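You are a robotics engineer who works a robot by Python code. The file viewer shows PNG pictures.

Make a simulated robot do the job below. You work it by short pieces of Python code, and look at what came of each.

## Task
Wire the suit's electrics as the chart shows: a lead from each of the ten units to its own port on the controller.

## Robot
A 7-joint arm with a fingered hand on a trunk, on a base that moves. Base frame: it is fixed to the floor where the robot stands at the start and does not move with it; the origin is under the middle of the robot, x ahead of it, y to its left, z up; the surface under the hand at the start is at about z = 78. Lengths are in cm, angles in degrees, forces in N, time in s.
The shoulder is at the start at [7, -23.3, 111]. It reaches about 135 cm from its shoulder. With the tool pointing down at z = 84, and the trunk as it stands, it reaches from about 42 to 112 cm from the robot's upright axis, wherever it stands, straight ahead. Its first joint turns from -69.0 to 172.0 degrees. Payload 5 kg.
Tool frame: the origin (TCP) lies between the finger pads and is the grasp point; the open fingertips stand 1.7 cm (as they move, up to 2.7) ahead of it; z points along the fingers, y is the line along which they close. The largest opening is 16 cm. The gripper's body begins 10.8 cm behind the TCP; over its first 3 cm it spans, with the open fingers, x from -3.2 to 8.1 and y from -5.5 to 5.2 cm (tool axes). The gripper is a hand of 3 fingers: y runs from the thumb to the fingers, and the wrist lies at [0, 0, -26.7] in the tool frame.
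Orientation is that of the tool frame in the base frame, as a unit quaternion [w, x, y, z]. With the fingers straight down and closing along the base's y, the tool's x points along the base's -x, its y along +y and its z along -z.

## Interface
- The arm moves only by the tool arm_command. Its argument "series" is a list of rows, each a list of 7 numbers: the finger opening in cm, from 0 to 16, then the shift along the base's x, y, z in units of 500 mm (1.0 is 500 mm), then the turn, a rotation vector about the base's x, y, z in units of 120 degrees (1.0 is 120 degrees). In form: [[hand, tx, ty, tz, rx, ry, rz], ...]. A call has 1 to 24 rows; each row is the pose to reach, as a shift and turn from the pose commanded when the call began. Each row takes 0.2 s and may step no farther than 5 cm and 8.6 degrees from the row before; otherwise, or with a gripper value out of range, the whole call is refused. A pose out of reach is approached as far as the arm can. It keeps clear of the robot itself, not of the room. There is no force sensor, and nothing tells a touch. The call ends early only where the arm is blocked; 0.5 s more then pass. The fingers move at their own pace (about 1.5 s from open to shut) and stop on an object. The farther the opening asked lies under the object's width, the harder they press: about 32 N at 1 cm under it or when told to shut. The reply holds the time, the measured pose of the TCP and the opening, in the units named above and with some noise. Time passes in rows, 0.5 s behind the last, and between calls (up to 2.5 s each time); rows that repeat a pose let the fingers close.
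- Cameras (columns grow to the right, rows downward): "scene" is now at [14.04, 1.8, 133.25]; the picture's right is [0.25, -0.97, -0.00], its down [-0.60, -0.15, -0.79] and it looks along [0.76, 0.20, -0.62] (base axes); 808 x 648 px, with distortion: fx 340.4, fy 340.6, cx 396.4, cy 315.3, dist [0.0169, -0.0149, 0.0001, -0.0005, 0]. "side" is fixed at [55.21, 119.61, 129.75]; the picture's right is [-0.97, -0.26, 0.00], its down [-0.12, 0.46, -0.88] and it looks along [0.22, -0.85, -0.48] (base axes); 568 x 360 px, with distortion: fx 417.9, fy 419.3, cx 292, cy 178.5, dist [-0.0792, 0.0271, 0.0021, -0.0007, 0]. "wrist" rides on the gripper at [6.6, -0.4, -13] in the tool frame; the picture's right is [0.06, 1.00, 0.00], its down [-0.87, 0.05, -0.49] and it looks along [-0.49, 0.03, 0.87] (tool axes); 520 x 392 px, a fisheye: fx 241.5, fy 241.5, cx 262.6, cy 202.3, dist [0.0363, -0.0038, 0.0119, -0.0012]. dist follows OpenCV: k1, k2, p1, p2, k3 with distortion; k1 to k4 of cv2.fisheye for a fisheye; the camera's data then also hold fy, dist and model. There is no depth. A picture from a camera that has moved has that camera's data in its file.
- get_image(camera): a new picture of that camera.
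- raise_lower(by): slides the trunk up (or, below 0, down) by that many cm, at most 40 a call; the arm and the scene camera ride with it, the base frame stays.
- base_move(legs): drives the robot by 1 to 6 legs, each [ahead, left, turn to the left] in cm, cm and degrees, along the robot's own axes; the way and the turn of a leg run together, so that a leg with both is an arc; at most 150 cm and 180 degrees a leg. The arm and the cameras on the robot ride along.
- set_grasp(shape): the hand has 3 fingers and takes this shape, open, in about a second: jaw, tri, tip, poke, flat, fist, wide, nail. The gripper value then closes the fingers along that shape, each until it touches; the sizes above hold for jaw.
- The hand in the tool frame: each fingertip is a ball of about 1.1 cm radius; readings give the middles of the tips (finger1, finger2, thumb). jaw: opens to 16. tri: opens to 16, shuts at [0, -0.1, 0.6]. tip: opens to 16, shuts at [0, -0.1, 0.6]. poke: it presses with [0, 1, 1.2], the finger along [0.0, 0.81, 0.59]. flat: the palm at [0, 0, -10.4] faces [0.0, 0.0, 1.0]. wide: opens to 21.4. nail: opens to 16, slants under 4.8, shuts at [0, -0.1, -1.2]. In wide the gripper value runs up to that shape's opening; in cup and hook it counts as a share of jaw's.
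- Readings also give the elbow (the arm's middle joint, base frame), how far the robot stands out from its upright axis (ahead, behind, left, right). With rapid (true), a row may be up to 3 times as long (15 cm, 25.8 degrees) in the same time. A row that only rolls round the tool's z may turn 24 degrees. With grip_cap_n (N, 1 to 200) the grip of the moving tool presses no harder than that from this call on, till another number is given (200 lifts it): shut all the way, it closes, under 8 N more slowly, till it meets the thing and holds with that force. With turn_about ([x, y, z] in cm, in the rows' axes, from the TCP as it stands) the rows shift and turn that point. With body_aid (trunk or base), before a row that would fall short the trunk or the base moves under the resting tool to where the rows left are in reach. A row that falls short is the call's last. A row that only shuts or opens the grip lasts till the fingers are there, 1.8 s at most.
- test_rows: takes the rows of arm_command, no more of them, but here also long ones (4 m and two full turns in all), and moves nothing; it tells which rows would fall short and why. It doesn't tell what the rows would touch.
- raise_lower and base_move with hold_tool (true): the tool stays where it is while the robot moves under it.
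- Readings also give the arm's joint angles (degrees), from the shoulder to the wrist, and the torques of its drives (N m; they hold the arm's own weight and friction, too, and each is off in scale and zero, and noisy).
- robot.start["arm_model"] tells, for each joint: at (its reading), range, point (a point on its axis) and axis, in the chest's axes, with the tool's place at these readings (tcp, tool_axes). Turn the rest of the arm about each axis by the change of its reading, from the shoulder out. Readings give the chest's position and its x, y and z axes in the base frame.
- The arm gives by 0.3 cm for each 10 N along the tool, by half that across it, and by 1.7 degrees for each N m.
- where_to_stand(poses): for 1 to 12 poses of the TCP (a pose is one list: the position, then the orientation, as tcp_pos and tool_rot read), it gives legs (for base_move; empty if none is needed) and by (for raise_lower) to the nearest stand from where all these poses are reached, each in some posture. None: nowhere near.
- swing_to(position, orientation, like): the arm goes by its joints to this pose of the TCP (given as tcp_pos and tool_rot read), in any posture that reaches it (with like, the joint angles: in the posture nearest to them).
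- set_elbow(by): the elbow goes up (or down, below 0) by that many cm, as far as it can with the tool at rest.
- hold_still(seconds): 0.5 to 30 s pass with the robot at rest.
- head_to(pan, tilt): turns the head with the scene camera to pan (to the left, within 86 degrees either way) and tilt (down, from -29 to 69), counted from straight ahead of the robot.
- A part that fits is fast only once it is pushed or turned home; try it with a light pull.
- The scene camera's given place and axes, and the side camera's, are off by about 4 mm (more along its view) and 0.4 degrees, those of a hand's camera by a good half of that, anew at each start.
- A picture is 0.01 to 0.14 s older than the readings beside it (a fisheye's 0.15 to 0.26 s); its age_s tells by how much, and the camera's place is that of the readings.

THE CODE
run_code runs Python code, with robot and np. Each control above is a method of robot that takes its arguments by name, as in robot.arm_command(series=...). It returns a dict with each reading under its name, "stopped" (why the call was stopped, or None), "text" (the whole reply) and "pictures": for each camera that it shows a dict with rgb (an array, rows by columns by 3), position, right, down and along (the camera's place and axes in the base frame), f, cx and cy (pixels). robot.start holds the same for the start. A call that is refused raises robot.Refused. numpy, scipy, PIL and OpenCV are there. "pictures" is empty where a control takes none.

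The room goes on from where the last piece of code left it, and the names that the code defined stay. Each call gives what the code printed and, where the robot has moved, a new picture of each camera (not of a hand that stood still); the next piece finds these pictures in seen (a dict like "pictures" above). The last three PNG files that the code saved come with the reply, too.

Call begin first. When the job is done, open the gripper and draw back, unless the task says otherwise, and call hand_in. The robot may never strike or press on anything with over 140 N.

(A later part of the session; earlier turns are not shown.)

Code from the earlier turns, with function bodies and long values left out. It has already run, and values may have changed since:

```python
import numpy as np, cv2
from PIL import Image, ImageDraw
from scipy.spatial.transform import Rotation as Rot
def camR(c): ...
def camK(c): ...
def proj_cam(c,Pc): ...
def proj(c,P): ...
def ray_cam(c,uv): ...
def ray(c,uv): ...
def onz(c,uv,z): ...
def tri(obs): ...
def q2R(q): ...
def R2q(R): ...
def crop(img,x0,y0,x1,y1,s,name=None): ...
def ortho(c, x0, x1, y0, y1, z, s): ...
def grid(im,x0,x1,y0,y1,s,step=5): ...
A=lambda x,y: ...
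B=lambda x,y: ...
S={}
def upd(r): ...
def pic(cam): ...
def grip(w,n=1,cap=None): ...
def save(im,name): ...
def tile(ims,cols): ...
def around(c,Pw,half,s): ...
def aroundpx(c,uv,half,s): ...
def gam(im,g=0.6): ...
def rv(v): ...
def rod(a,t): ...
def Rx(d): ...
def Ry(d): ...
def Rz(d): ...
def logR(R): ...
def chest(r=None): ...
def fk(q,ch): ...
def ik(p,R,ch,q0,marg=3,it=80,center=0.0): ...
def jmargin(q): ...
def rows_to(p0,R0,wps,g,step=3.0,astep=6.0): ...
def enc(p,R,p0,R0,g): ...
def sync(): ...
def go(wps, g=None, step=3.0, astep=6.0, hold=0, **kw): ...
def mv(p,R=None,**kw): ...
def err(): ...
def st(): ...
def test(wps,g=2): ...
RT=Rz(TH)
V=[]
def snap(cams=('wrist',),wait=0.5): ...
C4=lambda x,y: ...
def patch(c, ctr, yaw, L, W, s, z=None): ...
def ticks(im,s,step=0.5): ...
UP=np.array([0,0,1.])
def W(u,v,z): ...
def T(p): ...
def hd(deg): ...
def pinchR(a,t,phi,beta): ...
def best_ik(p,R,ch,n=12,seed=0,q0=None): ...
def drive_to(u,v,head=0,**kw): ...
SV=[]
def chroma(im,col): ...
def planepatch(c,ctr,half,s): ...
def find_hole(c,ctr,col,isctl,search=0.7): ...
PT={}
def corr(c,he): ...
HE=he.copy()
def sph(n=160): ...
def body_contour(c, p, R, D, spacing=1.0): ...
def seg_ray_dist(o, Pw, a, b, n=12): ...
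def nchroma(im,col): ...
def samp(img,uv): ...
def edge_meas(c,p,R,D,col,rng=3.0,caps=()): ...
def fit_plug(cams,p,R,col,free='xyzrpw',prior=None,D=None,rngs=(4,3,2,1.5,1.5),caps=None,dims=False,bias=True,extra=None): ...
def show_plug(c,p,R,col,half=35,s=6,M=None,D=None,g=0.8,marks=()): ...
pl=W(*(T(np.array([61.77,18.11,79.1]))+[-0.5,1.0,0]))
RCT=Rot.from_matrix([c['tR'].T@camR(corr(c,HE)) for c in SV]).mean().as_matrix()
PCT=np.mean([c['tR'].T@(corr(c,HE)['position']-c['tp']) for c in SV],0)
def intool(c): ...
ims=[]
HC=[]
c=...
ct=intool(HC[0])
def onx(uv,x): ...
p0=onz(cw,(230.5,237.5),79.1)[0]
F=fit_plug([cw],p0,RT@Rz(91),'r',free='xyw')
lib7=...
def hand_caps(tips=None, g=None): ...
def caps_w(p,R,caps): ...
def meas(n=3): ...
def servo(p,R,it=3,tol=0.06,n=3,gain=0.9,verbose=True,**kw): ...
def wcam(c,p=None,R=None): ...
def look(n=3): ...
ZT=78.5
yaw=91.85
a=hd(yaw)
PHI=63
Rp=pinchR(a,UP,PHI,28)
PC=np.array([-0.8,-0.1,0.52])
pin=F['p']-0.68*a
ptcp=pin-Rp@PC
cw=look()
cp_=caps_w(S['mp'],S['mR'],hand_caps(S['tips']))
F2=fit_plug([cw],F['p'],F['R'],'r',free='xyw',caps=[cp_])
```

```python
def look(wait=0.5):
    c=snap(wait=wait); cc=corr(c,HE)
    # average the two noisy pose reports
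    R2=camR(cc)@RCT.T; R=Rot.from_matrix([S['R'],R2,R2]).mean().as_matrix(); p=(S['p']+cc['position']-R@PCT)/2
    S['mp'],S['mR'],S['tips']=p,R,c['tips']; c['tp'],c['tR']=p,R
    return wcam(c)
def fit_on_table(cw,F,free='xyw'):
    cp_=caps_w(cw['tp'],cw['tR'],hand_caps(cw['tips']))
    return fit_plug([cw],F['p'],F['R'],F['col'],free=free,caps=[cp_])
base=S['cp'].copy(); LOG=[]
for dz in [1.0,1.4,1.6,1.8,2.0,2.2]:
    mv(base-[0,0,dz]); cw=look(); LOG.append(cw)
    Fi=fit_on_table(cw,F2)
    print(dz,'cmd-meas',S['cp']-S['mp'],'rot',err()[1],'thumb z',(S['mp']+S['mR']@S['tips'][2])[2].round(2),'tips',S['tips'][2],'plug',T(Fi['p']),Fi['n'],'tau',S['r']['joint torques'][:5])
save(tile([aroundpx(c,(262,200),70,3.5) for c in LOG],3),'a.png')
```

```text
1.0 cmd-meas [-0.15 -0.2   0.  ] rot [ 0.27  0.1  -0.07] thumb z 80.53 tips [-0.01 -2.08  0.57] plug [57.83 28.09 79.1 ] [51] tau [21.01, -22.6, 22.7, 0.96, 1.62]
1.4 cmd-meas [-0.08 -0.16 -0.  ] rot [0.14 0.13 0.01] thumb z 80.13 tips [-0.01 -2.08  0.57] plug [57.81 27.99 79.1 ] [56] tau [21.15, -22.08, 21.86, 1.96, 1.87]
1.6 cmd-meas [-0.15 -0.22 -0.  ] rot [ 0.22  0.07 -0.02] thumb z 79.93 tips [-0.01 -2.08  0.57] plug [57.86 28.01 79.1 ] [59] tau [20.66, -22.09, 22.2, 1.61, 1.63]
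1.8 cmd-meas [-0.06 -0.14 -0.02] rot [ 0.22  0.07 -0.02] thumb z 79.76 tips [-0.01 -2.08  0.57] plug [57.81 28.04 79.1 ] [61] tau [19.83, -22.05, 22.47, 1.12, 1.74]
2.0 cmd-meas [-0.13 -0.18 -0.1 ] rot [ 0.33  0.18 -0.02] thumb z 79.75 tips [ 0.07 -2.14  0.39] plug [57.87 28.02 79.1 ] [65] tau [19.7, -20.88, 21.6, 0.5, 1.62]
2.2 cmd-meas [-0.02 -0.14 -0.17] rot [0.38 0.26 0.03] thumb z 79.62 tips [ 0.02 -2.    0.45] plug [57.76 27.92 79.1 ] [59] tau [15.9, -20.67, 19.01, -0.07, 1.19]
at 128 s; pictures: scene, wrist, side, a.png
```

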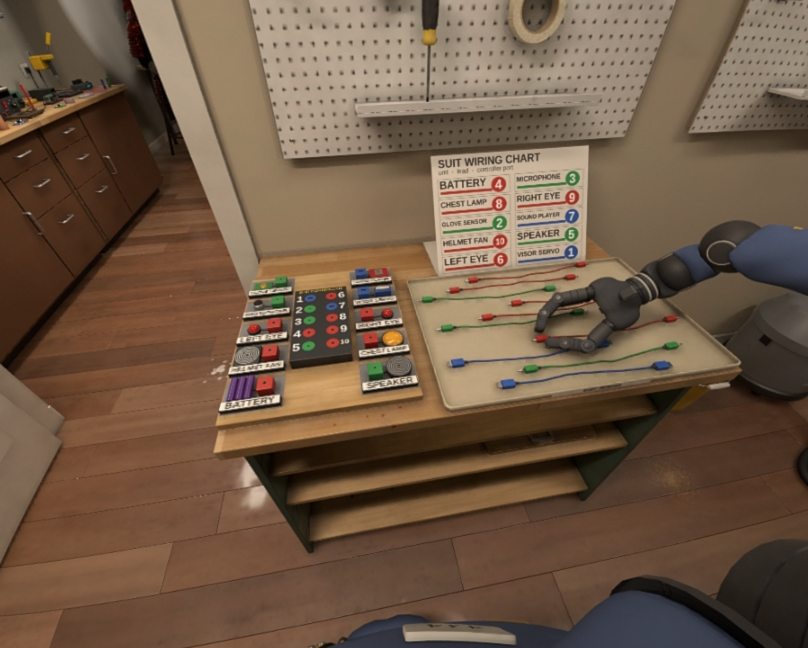

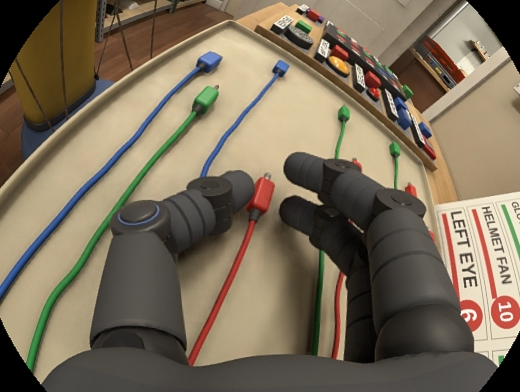

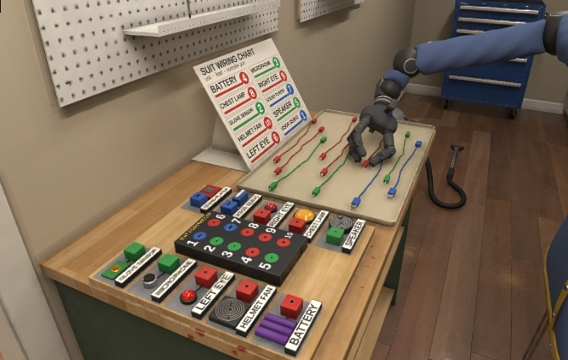

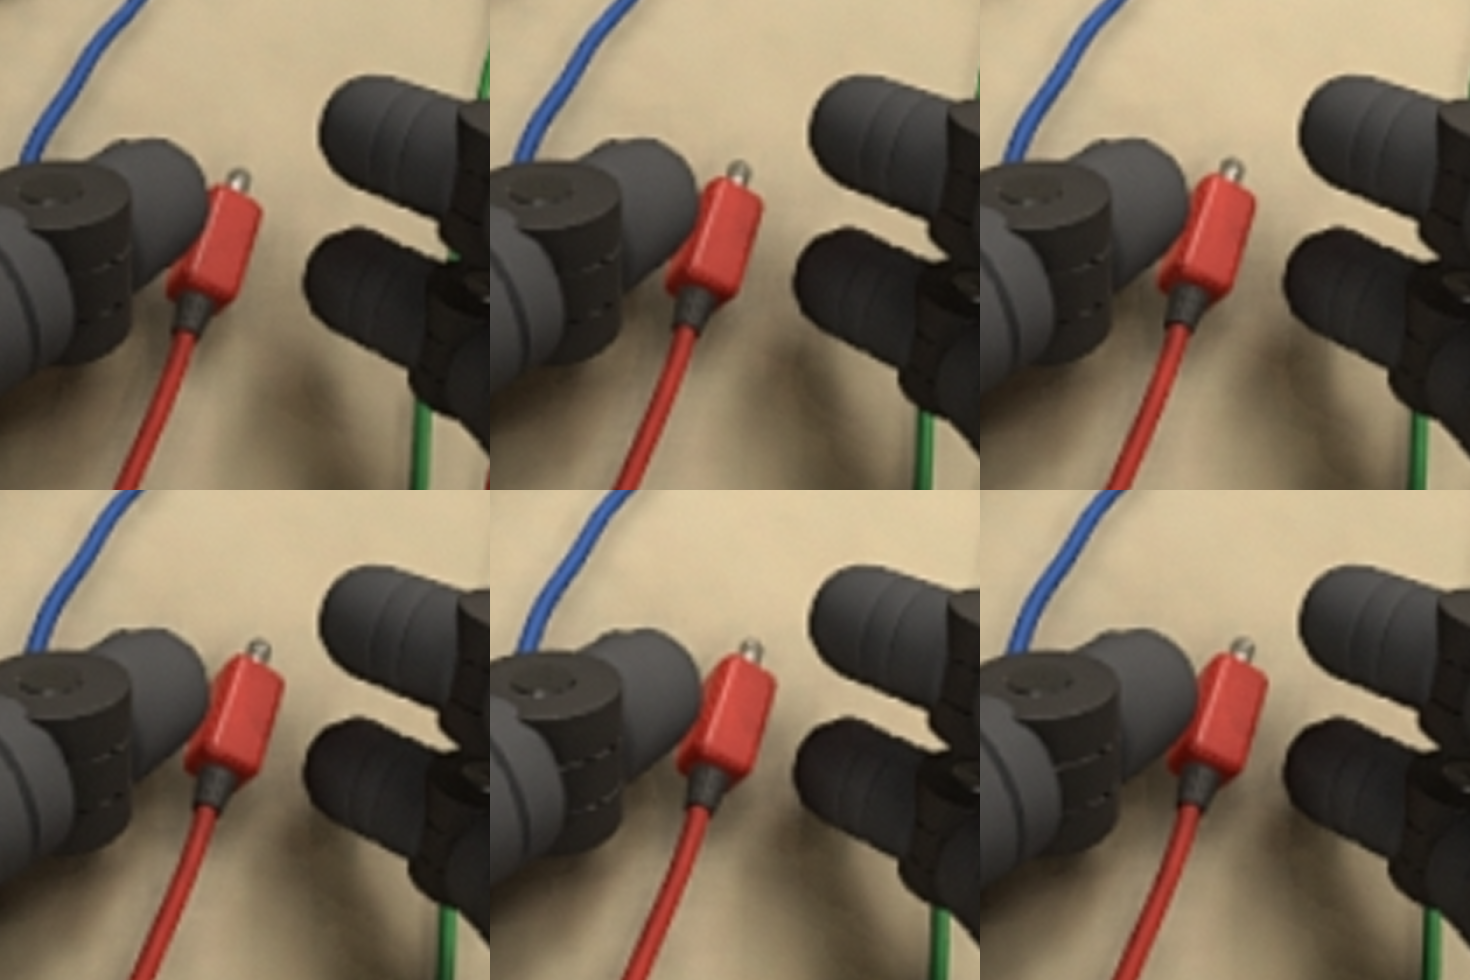

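```python
LOG=[]
def show(lst,half=70,s=3.5,cols=3,name='a.png',ctr=(262,195)): save(tile([gam(aroundpx(c,ctr,half,s),0.7) for c in lst],cols),name)
for w,cap in [(1.3,6),(0.9,6),(0.5,6),(0.0,6),(0.0,15)]:
    r=grip(w,2,cap=cap); cw=look(); LOG.append(cw)
    print(w,cap,S['r']['grip_width'],S['tips'].tolist(),'cmd-meas',S['cp']-S['mp'],'z',(S['mp']+S['tips']@S['mR'].T)[:,2],'tau',S['r']['joint torques'][:5])
show(LOG)
```

```text
1.3 6 1.21 [[1.51, 1.71, 0.55], [-1.45, 1.72, 0.6], [0.0, -1.67, 0.54]] cmd-meas [-0.19 -0.17 -0.18] z [82.31 79.95 79.7 ] tau [18.18, -20.4, 19.84, 0.83, 0.84]
0.9 6 0.68 [[1.54, 1.23, 0.66], [-1.54, 1.49, 0.63], [-0.05, -1.43, 0.47]] cmd-meas [-0.11 -0.15 -0.06] z [81.96 79.65 79.68] tau [19.46, -21.27, 21.79, 1.98, 1.38]
0.5 6 0.78 [[1.54, 1.23, 0.66], [-1.54, 1.49, 0.63], [0.03, -1.35, 0.39]] cmd-meas [-0.12 -0.16 -0.03] z [81.93 79.62 79.78] tau [19.69, -20.58, 22.31, 2.07, 1.73]
0.0 6 0.68 [[1.55, 1.11, 0.53], [-1.5, 1.51, 0.58], [0.01, -1.35, 0.39]] cmd-meas [-0.13 -0.16 -0.03] z [81.94 79.68 79.76] tau [19.85, -20.67, 23.77, 1.64, 1.66]
0.0 15 0.38 [[1.54, 0.37, 0.25], [-1.45, 1.5, 0.7], [-0.05, -1.03, 0.27]] cmd-meas [-0.12 -0.16 -0.02] z [81.74 79.65 79.89] tau [20.29, -21.89, 23.1, 1.14, 1.8]
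at 135 s; pictures: scene, wrist, side, a.png
```

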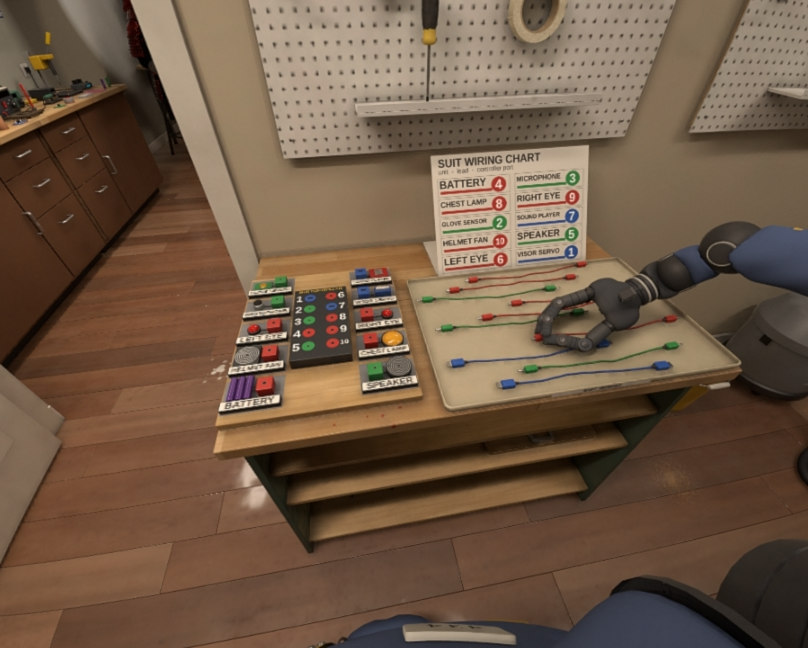

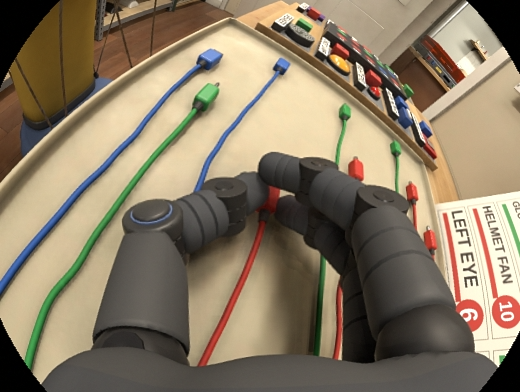

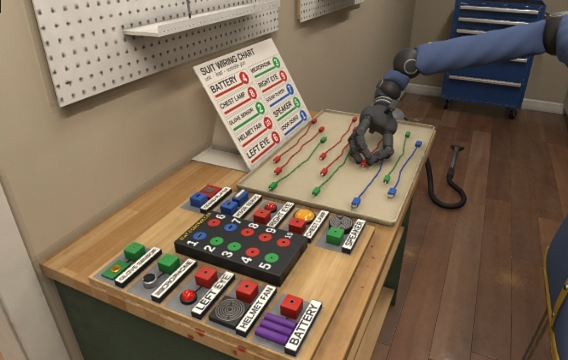

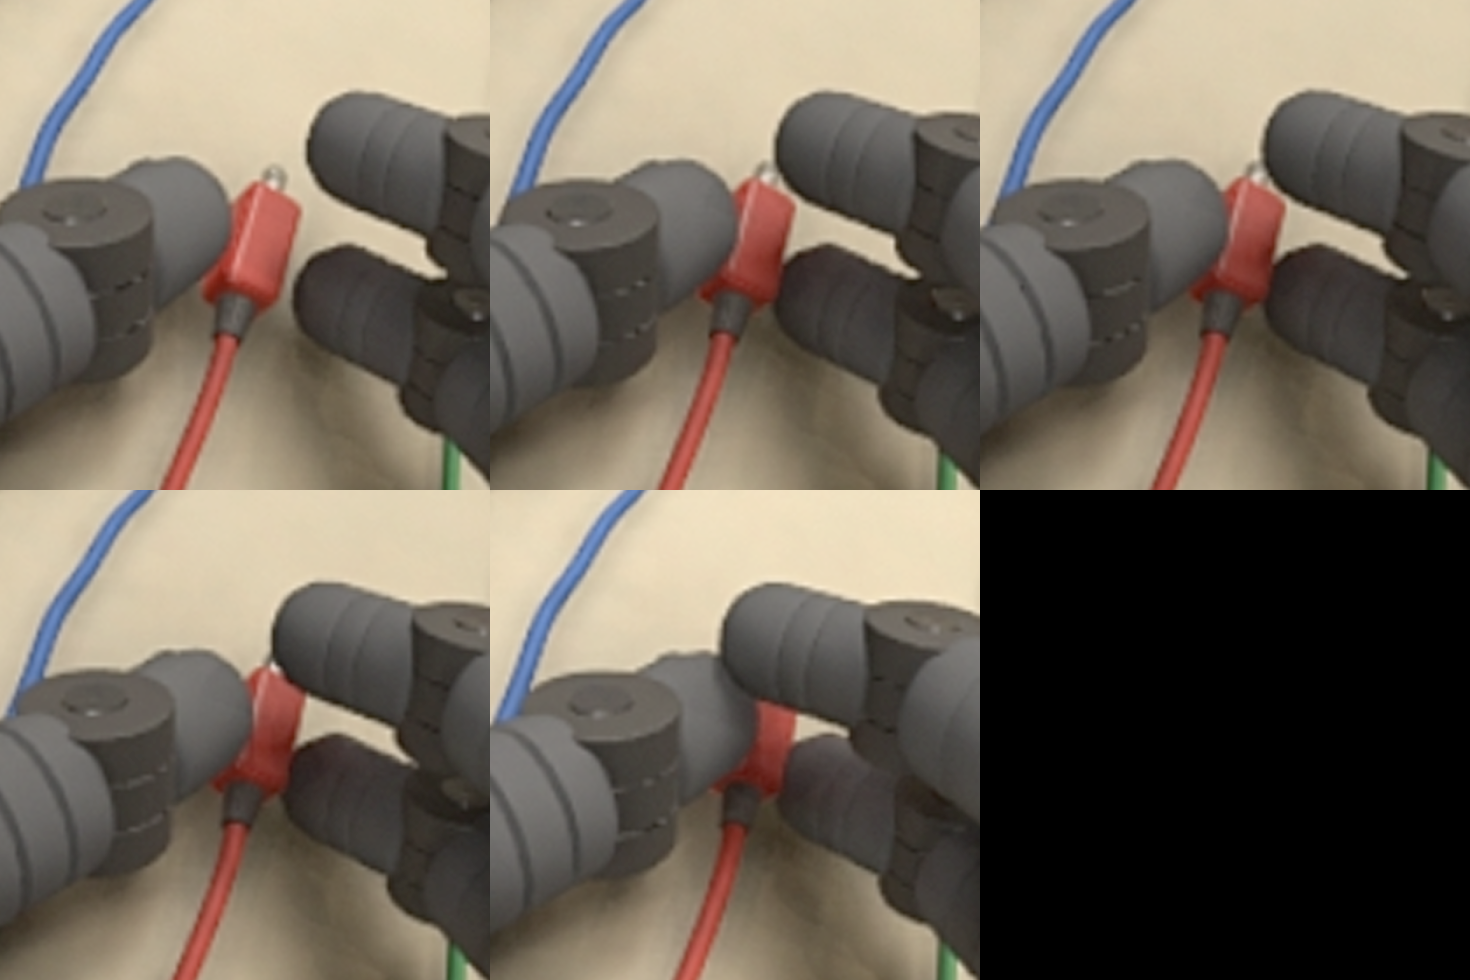

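```python
LOG=[]
grip(1.3,2,cap=6); grip(0.9,2); grip(0.5,3); LOG.append(look()); print(S['tips'].tolist())
base=S['cp'].copy()
for dz in [1,4,10]:
    mv(base+[0,0,dz],step=1.0); cw=look(); LOG.append(cw); print(S['r']['grip_width'],S['tips'].tolist())
upd(robot.hold_still(seconds=10)); LOG.append(look()); print(S['tips'].tolist())
show(LOG)
cs_,cd=snap(('scene','side'),0)
save(tile([around(cs_,S['p']+W(0,-8,-4),90,4),around(cd,S['p']+W(0,-8,-4),60,6)],2),'b.png')
```

```text
[[1.5, 1.21, 0.55], [-1.53, 1.58, 0.66], [0.08, -1.4, 0.48]]
0.65 [[1.56, 1.12, 0.48], [-1.53, 1.58, 0.66], [0.0, -1.3, 0.41]]
0.62 [[1.56, 1.12, 0.48], [-1.53, 1.58, 0.66], [0.0, -1.3, 0.41]]
0.59 [[1.56, 1.12, 0.48], [-1.49, 1.47, 0.66], [0.0, -1.3, 0.41]]
[[1.56, 1.12, 0.48], [-1.49, 1.47, 0.66], [0.0, -1.3, 0.41]]
at 154 s; pictures: scene, wrist, side, a.png, b.png
```

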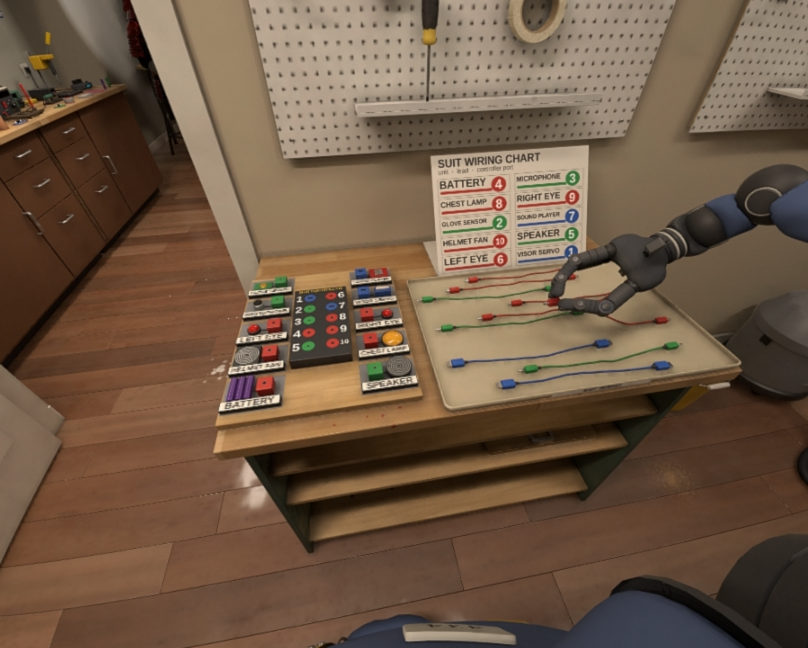

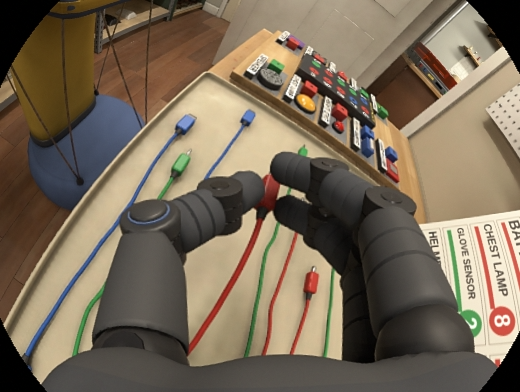

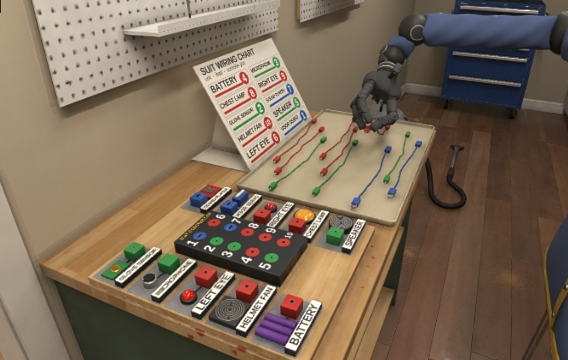

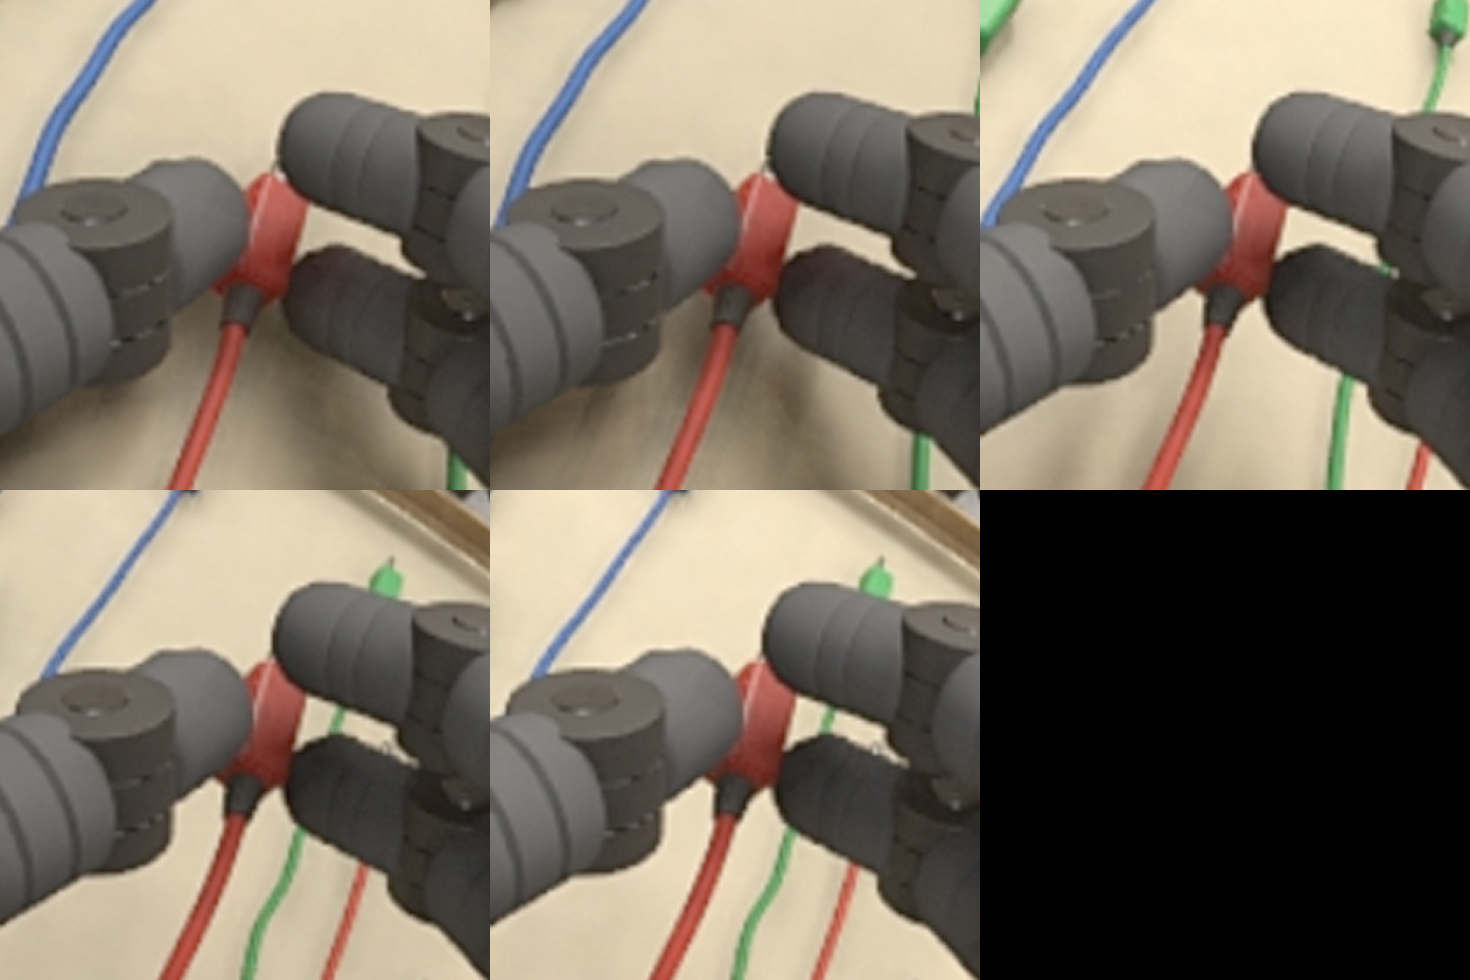

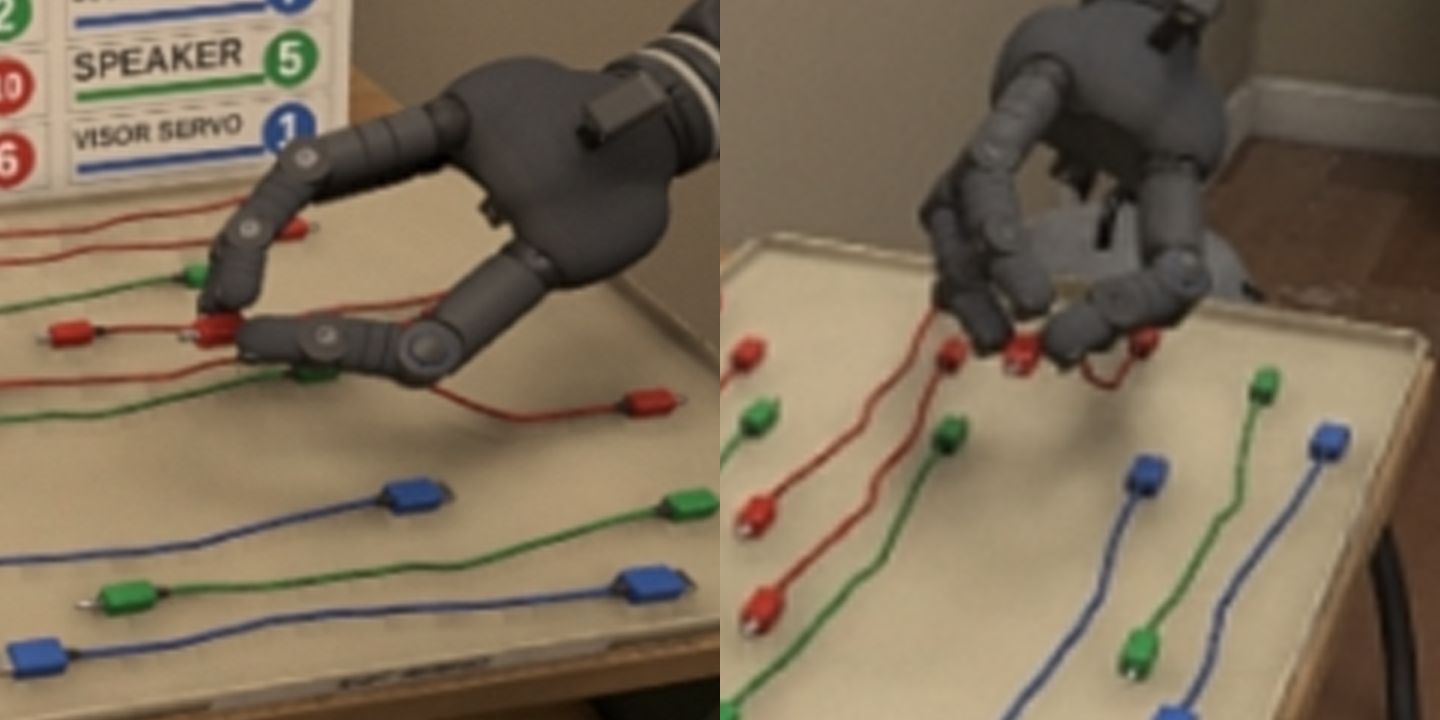

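```python
lib8=r'''
def cap_pts(caps,n=7):
    P=[];Rr=[]
    for a,b,r in caps:
        for f in np.linspace(0,1,n): P.append(a+(b-a)*f); Rr.append(r)
    return np.array(P),np.array(Rr)
def cyl_dist(P,c,r,h):
    dr=np.hypot(P[:,0]-c[0],P[:,1]-c[1])-r; dz=P[:,2]-(c[2]+h)
    return np.where((dr>0)&(dz>0),np.hypot(dr,dz),np.maximum(dr,dz))
def ins_pose(port,tang,phi,h=0.0,xp=0.68,beta=28):
    R=pinchR(-UP,hd(tang),phi,beta); pin=W(*PT[port])+UP*(1.25+xp+h)+hd(tang)*0.5
    return pin-R@PC,R
def clearance(p,R,nbs,tips=None,g=None):
    P,Rr=cap_pts(caps_w(p,R,hand_caps(tips,g)))
    out={}
    for k in nbs:
        c=W(*PT[k]); out[k]=float((np.minimum(cyl_dist(P,c,0.72,2.45),cyl_dist(P,c,0.33,3.3))-Rr).min())
    return out
'''
open('lib8.py','w').write(lib8); exec(lib8)
tips0=[[1.5,1.1,.5],[-1.5,1.5,.62],[0,-1.35,.42]]
angs=np.arange(-180,180,15)
print('t angle      ',' '.join('%5d'%a for a in angs))
def table(port,nbs,phi=63,h=0.0,g=None):
    for k in nbs:
        print('%-5s nb %-5s'%(port,k),' '.join('%5.1f'%min(clearance(*ins_pose(port,a,phi,h),[k],None if g else tips0,g)[k],9) for a in angs))
table('p3',['p2','p4','p8','p7','p9','leye'])
print('open 1.4'); table('p3',['p2','p4','p8','p7','p9','leye'],g=1.4)
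print('open 1.4, 0.5 high'); table('p3',['p2','p4','p8','p7','p9','leye'],g=1.4,h=0.5)
```

```text
t angle        -180  -165  -150  -135  -120  -105   -90   -75   -60   -45   -30   -15     0    15    30    45    60    75    90   105   120   135   150   165
p3    nb p2      2.8   2.5   2.1   1.7   1.2   0.7   0.3   0.0  -0.1   0.2   0.2  -0.5  -1.1  -1.5  -0.7  -0.7  -1.2  -0.6   0.2   0.8   1.2   1.7   2.2   2.6
p3    nb p4     -1.1  -1.5  -0.7  -0.7  -1.2  -0.6   0.2   0.8   1.2   1.7   2.2   2.6   2.8   2.5   2.1   1.7   1.2   0.7   0.3   0.0  -0.0   0.2   0.2  -0.5
p3    nb p8      1.2   0.8   0.7   1.0   1.0   0.4  -0.3  -1.4  -1.0  -0.6  -0.8  -0.1   0.9   1.6   2.1   2.6   3.1   3.5   3.8   3.4   3.0   2.6   2.1   1.6
p3    nb p7      3.6   3.1   2.6   2.1   1.8   1.9   2.3   1.9   1.1  -0.2  -1.1  -0.1  -0.0   0.4   1.2   2.2   3.1   3.6   4.0   4.5   5.0   4.9   4.5   4.1
p3    nb p9      2.0   2.4   1.9   1.0  -0.3  -1.1   0.0  -0.0   0.5   1.3   2.3   3.1   3.6   4.1   4.6   5.0   4.8   4.4   4.0   3.6   3.1   2.5   2.0   1.8
p3    nb leye    3.5   4.5   5.1   5.6   6.0   6.5   6.4   6.0   5.6   5.1   4.6   4.0   3.5   3.3   3.5   3.9   3.3   2.1   0.9   0.1   0.8   1.4   1.9   2.6
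open 1.4
p3    nb p2      2.7   2.3   1.8   1.3   0.8   0.3  -0.2  -0.4  -0.2   0.3   0.7  -0.1  -0.8  -1.6  -0.9  -0.7  -1.1  -0.7   0.1   0.7   1.2   1.7   2.2   2.7
p3    nb p4     -0.8  -1.6  -0.9  -0.7  -1.1  -0.7   0.1   0.7   1.2   1.7   2.2   2.7   2.7   2.3   1.8   1.3   0.8   0.3  -0.2  -0.3  -0.1   0.3   0.7  -0.1
p3    nb p8      0.7   0.5   0.6   1.1   1.4   0.6  -0.1  -1.1  -1.3  -0.6  -0.9  -0.2   0.8   1.6   2.1   2.6   3.1   3.6   3.7   3.2   2.7   2.2   1.7   1.1
p3    nb p7      3.2   2.7   2.2   1.7   1.6   1.9   2.5   2.2   1.4   0.1  -1.3  -0.6  -0.1   0.3   1.1   2.1   3.0   3.5   4.1   4.6   5.1   4.7   4.2   3.7
p3    nb p9      2.0   2.5   2.1   1.3  -0.1  -1.3  -0.4  -0.1   0.3   1.2   2.2   3.1   3.6   4.1   4.6   5.1   4.6   4.1   3.6   3.1   2.6   2.1   1.7   1.6
p3    nb leye    3.5   4.5   5.0   5.6   6.1   6.6   6.2   5.7   5.2   4.7   4.1   3.6   3.2   3.1   3.4   3.9   3.6   2.3   0.9  -0.2   0.4   1.3   1.8   2.5
open 1.4, 0.5 high
p3    nb p2      2.7   2.3   1.8   1.3   0.8   0.3  -0.0  -0.1   0.1   0.5   0.7  -0.1  -0.8  -1.6  -0.9  -0.5  -1.1  -0.5   0.1   0.7   1.2   1.7   2.2   2.7
p3    nb p4     -0.8  -1.6  -0.9  -0.5  -1.1  -0.4   0.1   0.7   1.2   1.7   2.2   2.7   2.7   2.3   1.8   1.3   0.8   0.3  -0.0  -0.1   0.1   0.5   0.7  -0.1
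p3    nb p8      0.9   0.8   0.9   1.3   1.4   0.6  -0.1  -1.1  -1.3  -0.4  -0.8   0.1   0.9   1.6   2.1   2.6   3.1   3.6   3.7   3.2   2.7   2.2   1.7   1.2
p3    nb p7      3.2   2.7   2.3   2.0   1.9   2.1   2.6   2.2   1.4   0.1  -1.1  -0.5   0.2   0.5   1.2   2.2   3.0   3.5   4.1   4.6   5.1   4.7   4.2   3.7
p3    nb p9      2.2   2.7   2.1   1.3  -0.0  -1.1  -0.3   0.2   0.6   1.4   2.4   3.1   3.6   4.1   4.6   5.1   4.6   4.1   3.6   3.1   2.7   2.3   1.9   1.9
p3    nb leye    3.6   4.5   5.1   5.6   6.1   6.6   6.2   5.7   5.2   4.7   4.2   3.8   3.5   3.4   3.7   4.2   3.6   2.4   1.1   0.1   0.6   1.6   2.0   2.6
at 154 s; pictures: none, as the robot has not moved
```

```python
def ppose(pin,a,t,phi=63,beta=28):
    R=pinchR(a,t,phi,beta); return np.array(pin)-R@PC,R
def pitched(yaw,pitch):
    a=hd(yaw)*np.cos(np.radians(pitch))-UP*np.sin(np.radians(pitch)); t=hd(yaw)*np.sin(np.radians(pitch))+UP*np.cos(np.radians(pitch)); return a,t
wps=[ppose(W(58,30,90),*pitched(92,30)),ppose(W(58,32,89),*pitched(92,60)),ppose(W(58,33,86),*pitched(92,90))]
print(test(wps,0.5))
go(wps,step=2,astep=5); st(); print(T(S['r']['elbow']))
cw=look(); cs_,cd=snap(('scene','side'),0)
save(tile([around(cs_,S['p']+W(0,-10,0),90,4),around(cd,S['p']+W(0,-8,0),60,6)],2),'b.png')
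```

```text
every row is in reach
fingertips at the last pose, as now bent (base frame): [[63.0, 25.4, 84.8], [64.4, 22.9, 85.7], [61.3, 23.5, 86.0]]
t 158.4 p [62.4  24.1  86.22] err [-0.08  0.19  0.1 ] [ 0.13 -0.16 -0.2 ] q [ 134.7   31.2 -138.2  131.5  -78.2   12.2  143.1] g 0.59
[ 44.    18.27 143.23]
at 159 s; pictures: scene, wrist, side, b.png
```

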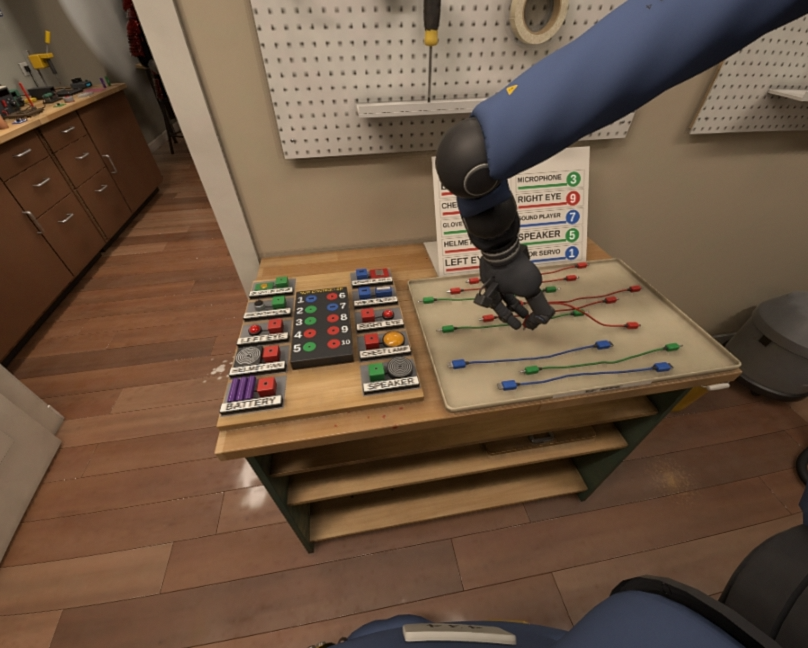

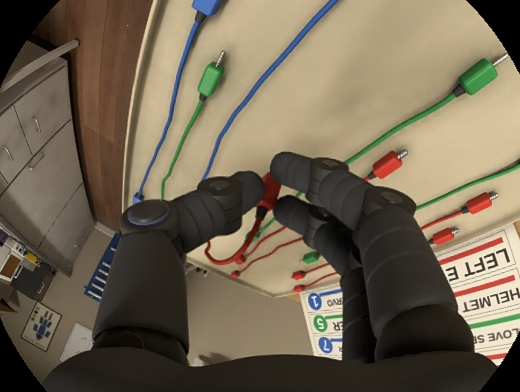

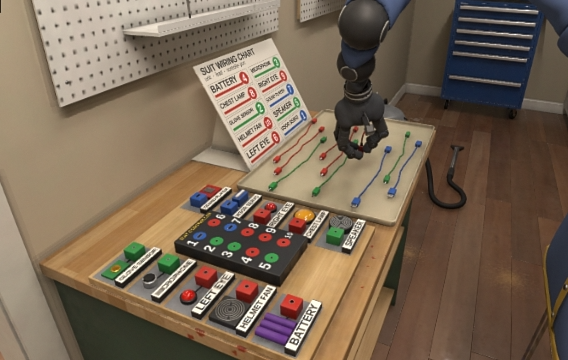

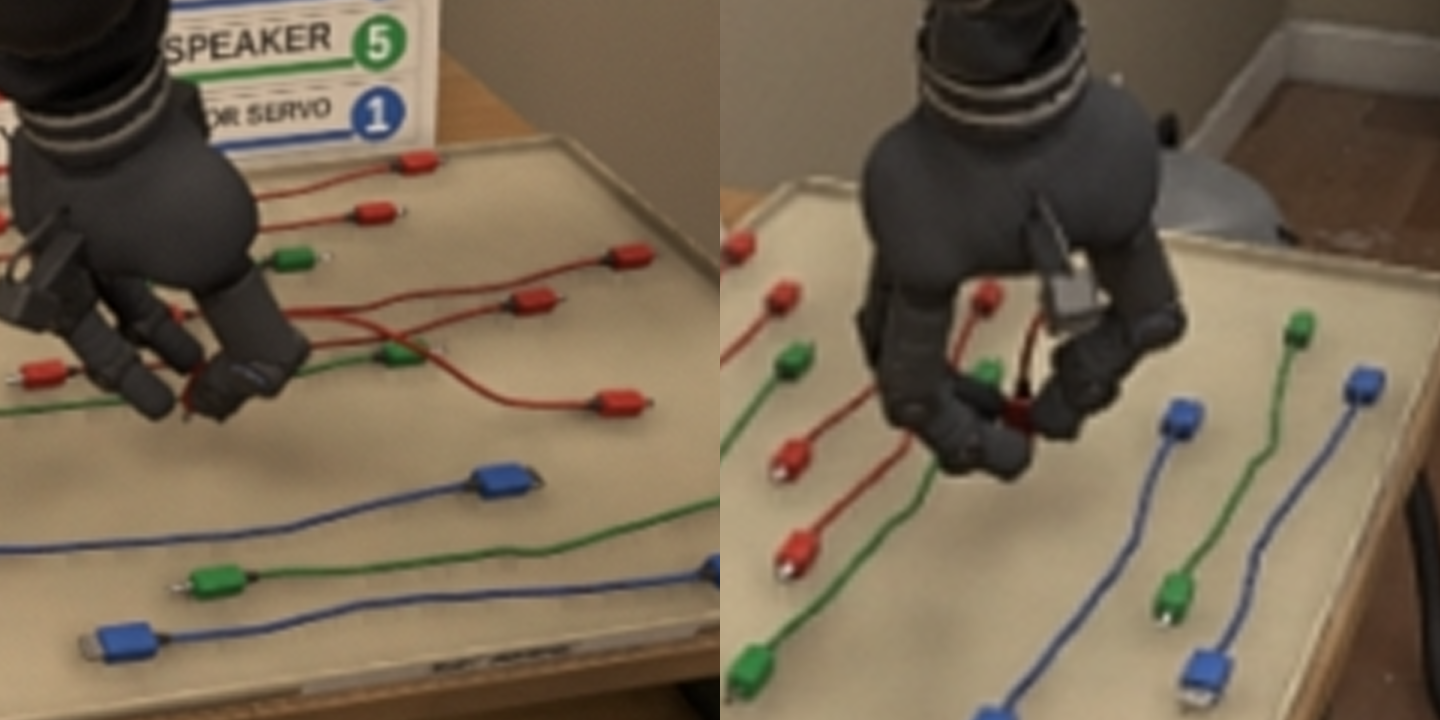

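```python
print('tail',T(onz(cs_,(631,325),79.15)))
im=ortho(cs_,40,90,-25,45,79.1,10)
# side profile: resample scene picture on the vertical plane u=58
def vplane(c,p0,dirv,s0,s1,z0,z1,s):
    A_=s1-(np.arange(int((s1-s0)*s))+.5)/s; Z=z1-(np.arange(int((z1-z0)*s))+.5)/s
    ZZ,AA=np.meshgrid(Z,A_,indexing='ij'); Pw=np.array(p0)+AA.ravel()[:,None]*dirv+ZZ.ravel()[:,None]*UP
    uv=proj(c,Pw).astype(np.float32); return cv2.remap(c['rgb'],uv[:,0].reshape(AA.shape),uv[:,1].reshape(AA.shape),cv2.INTER_CUBIC)
save(grid(vplane(cs_,W(58.3,0,0),hd(90),0,45,72,100,24),72,100,0,45,24),'a.png')
# in-hand fit
Rn=pinchR(np.array([1.,0,0]),UP,63,28).T  # plug axes in tool
pn=PC+Rn@[0.68,0,-0.5]
ct=intool(cw); FH=fit_plug([ct],pn,Rn,'r',prior=[.3,.3,.2,6,6,6],caps=[hand_caps(cw['tips'])])
print(Rn.T@(FH['p']-pn),np.degrees(logR(Rn.T@FH['R'])),FH['n'],FH['rms'],FH['sd'])
save(show_plug(ct,FH['p'],FH['R'],'r',M=FH['M'][0],half=40,s=10,g=0.55),'b.png')
```

```text
tail [[58.57  5.51 79.15]]
[ 0.23 -0.13  0.24] [ 2.64 -7.04  1.91] [25] 0.11721604732167838 [0.26 0.17 0.38 5.53 8.63 3.22]
at 159 s; pictures: a.png, b.png
```

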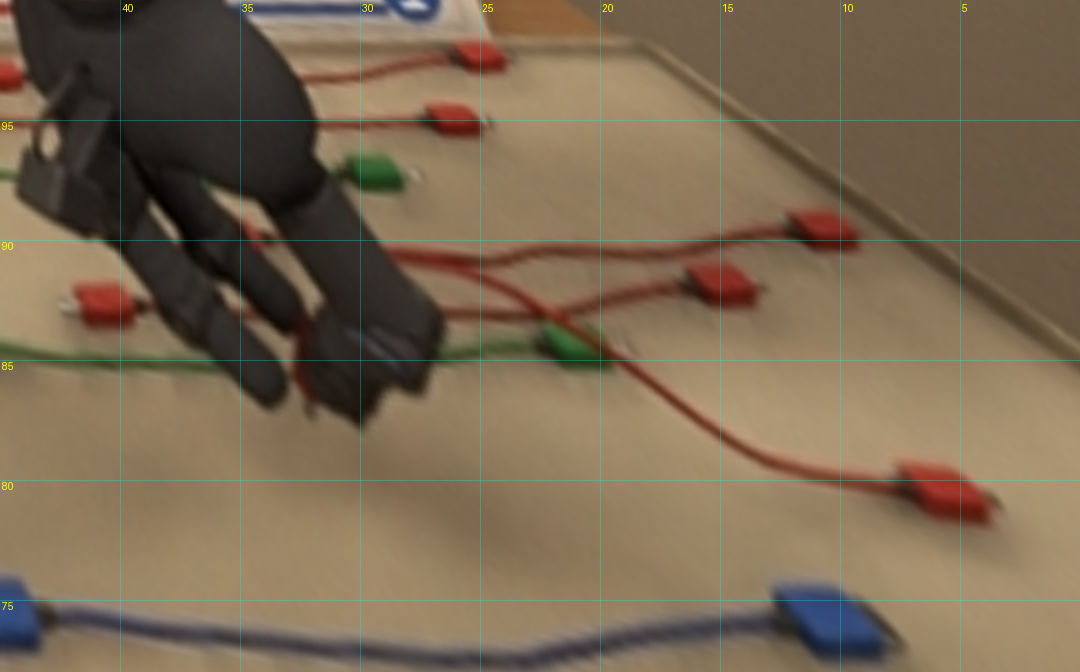

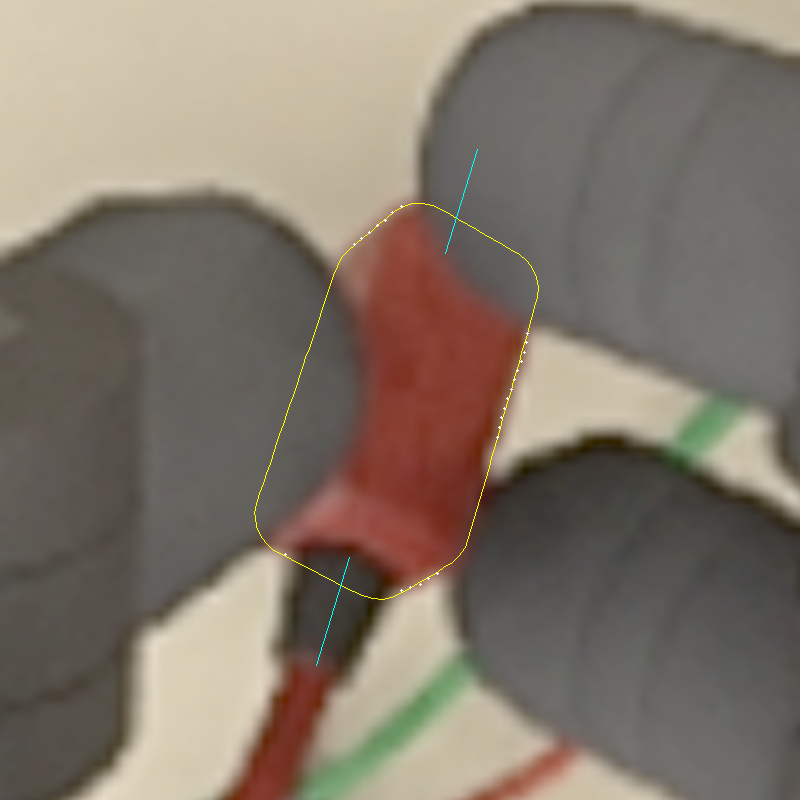

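```python
ims=[]
for c in [LOG[0],LOG[1],LOG[4],cw]:
    im=Image.fromarray(gam(aroundpx(c,(269,196),30,12),0.5)); d=ImageDraw.Draw(im,'RGBA')
    for k in range(0,720,60): d.line([(k,0),(k,720)],fill=(0,255,255,70)); d.line([(0,k),(720,k)],fill=(0,255,255,70))
    ims.append(im)
save(tile(ims,2),'a.png')
```

```text
at 159 s; pictures: a.png
```

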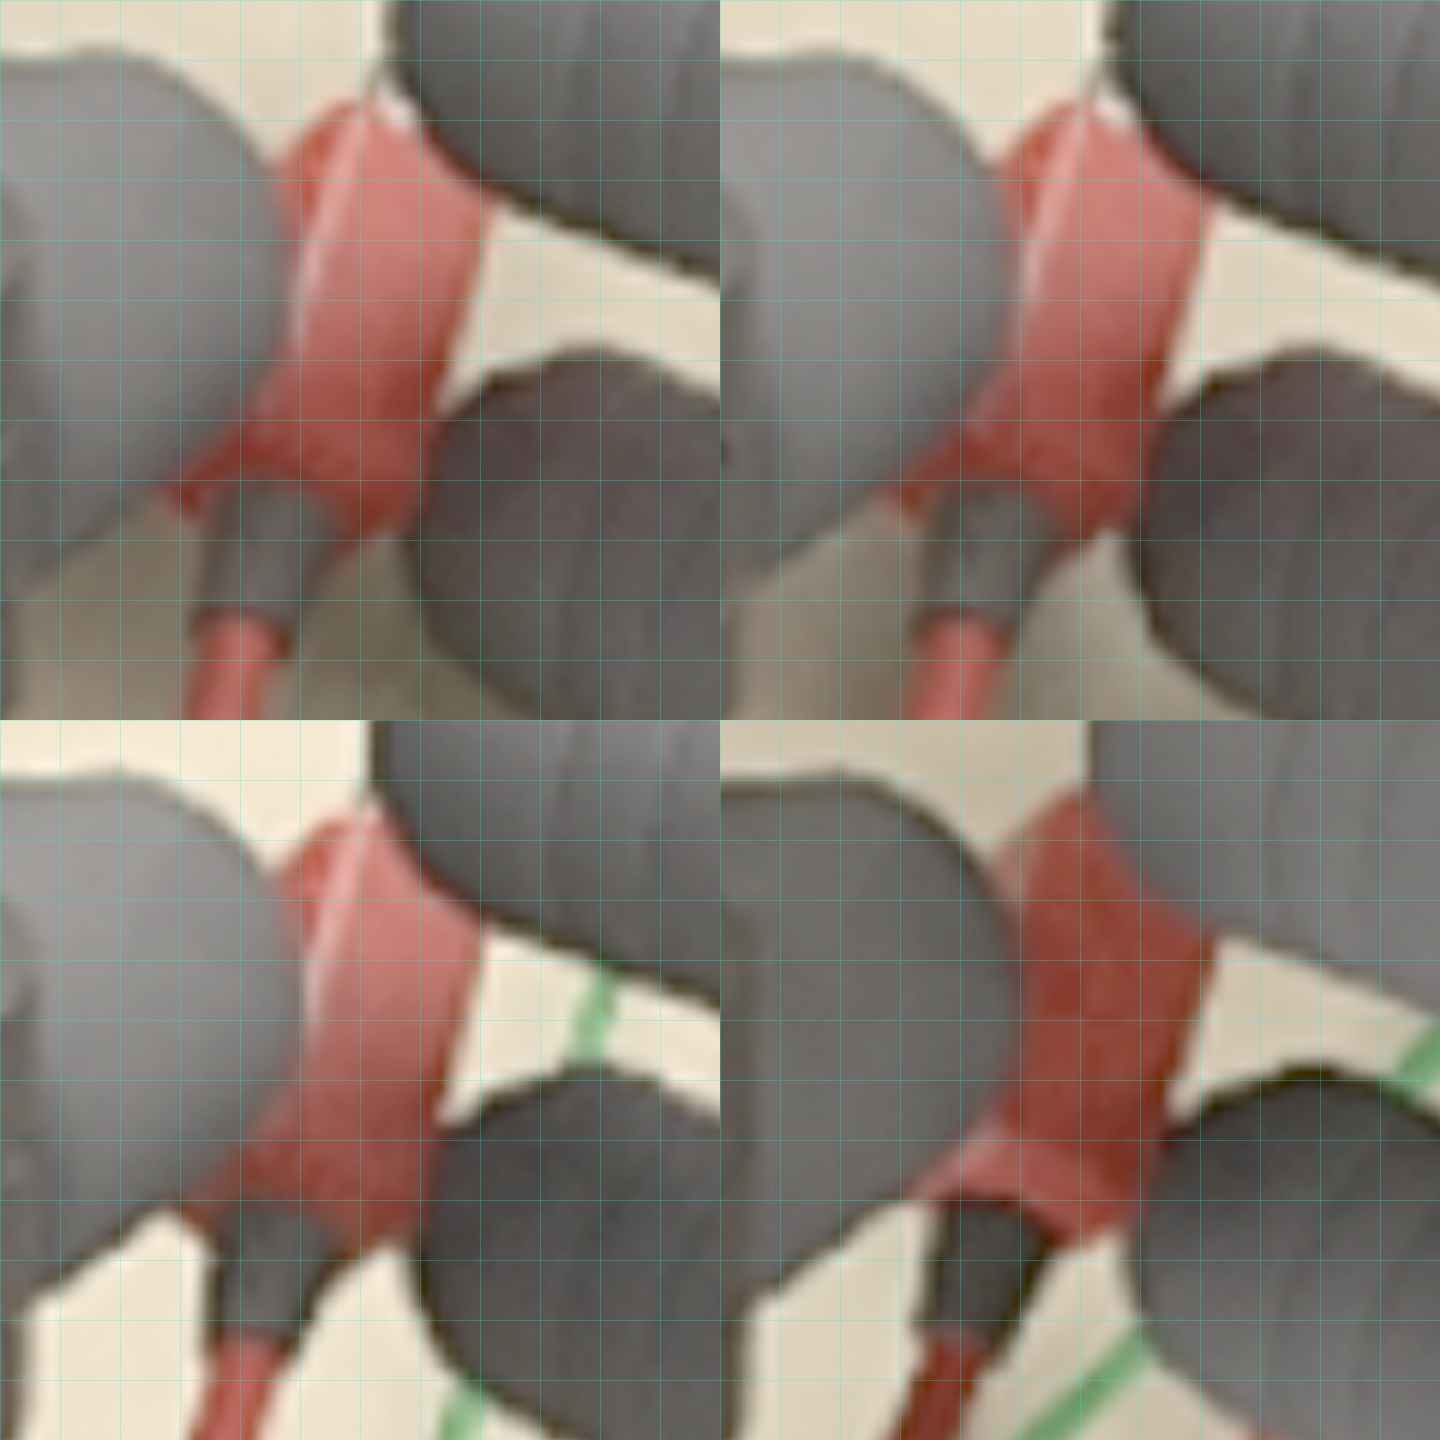

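```python
ims=[]
for ph in [56,63,70,77,84,90]:
    Rn=pinchR(np.array([1.,0,0]),UP,ph,30).T; pn=np.array([-0.78,0.03,0.52])+Rn@[0.75,0,-0.45]
    ims.append(show_plug(ct,pn,Rn,'r',half=35,s=7,g=0.55))
save(tile(ims,3),'a.png')
```

```text
at 159 s; pictures: a.png
```

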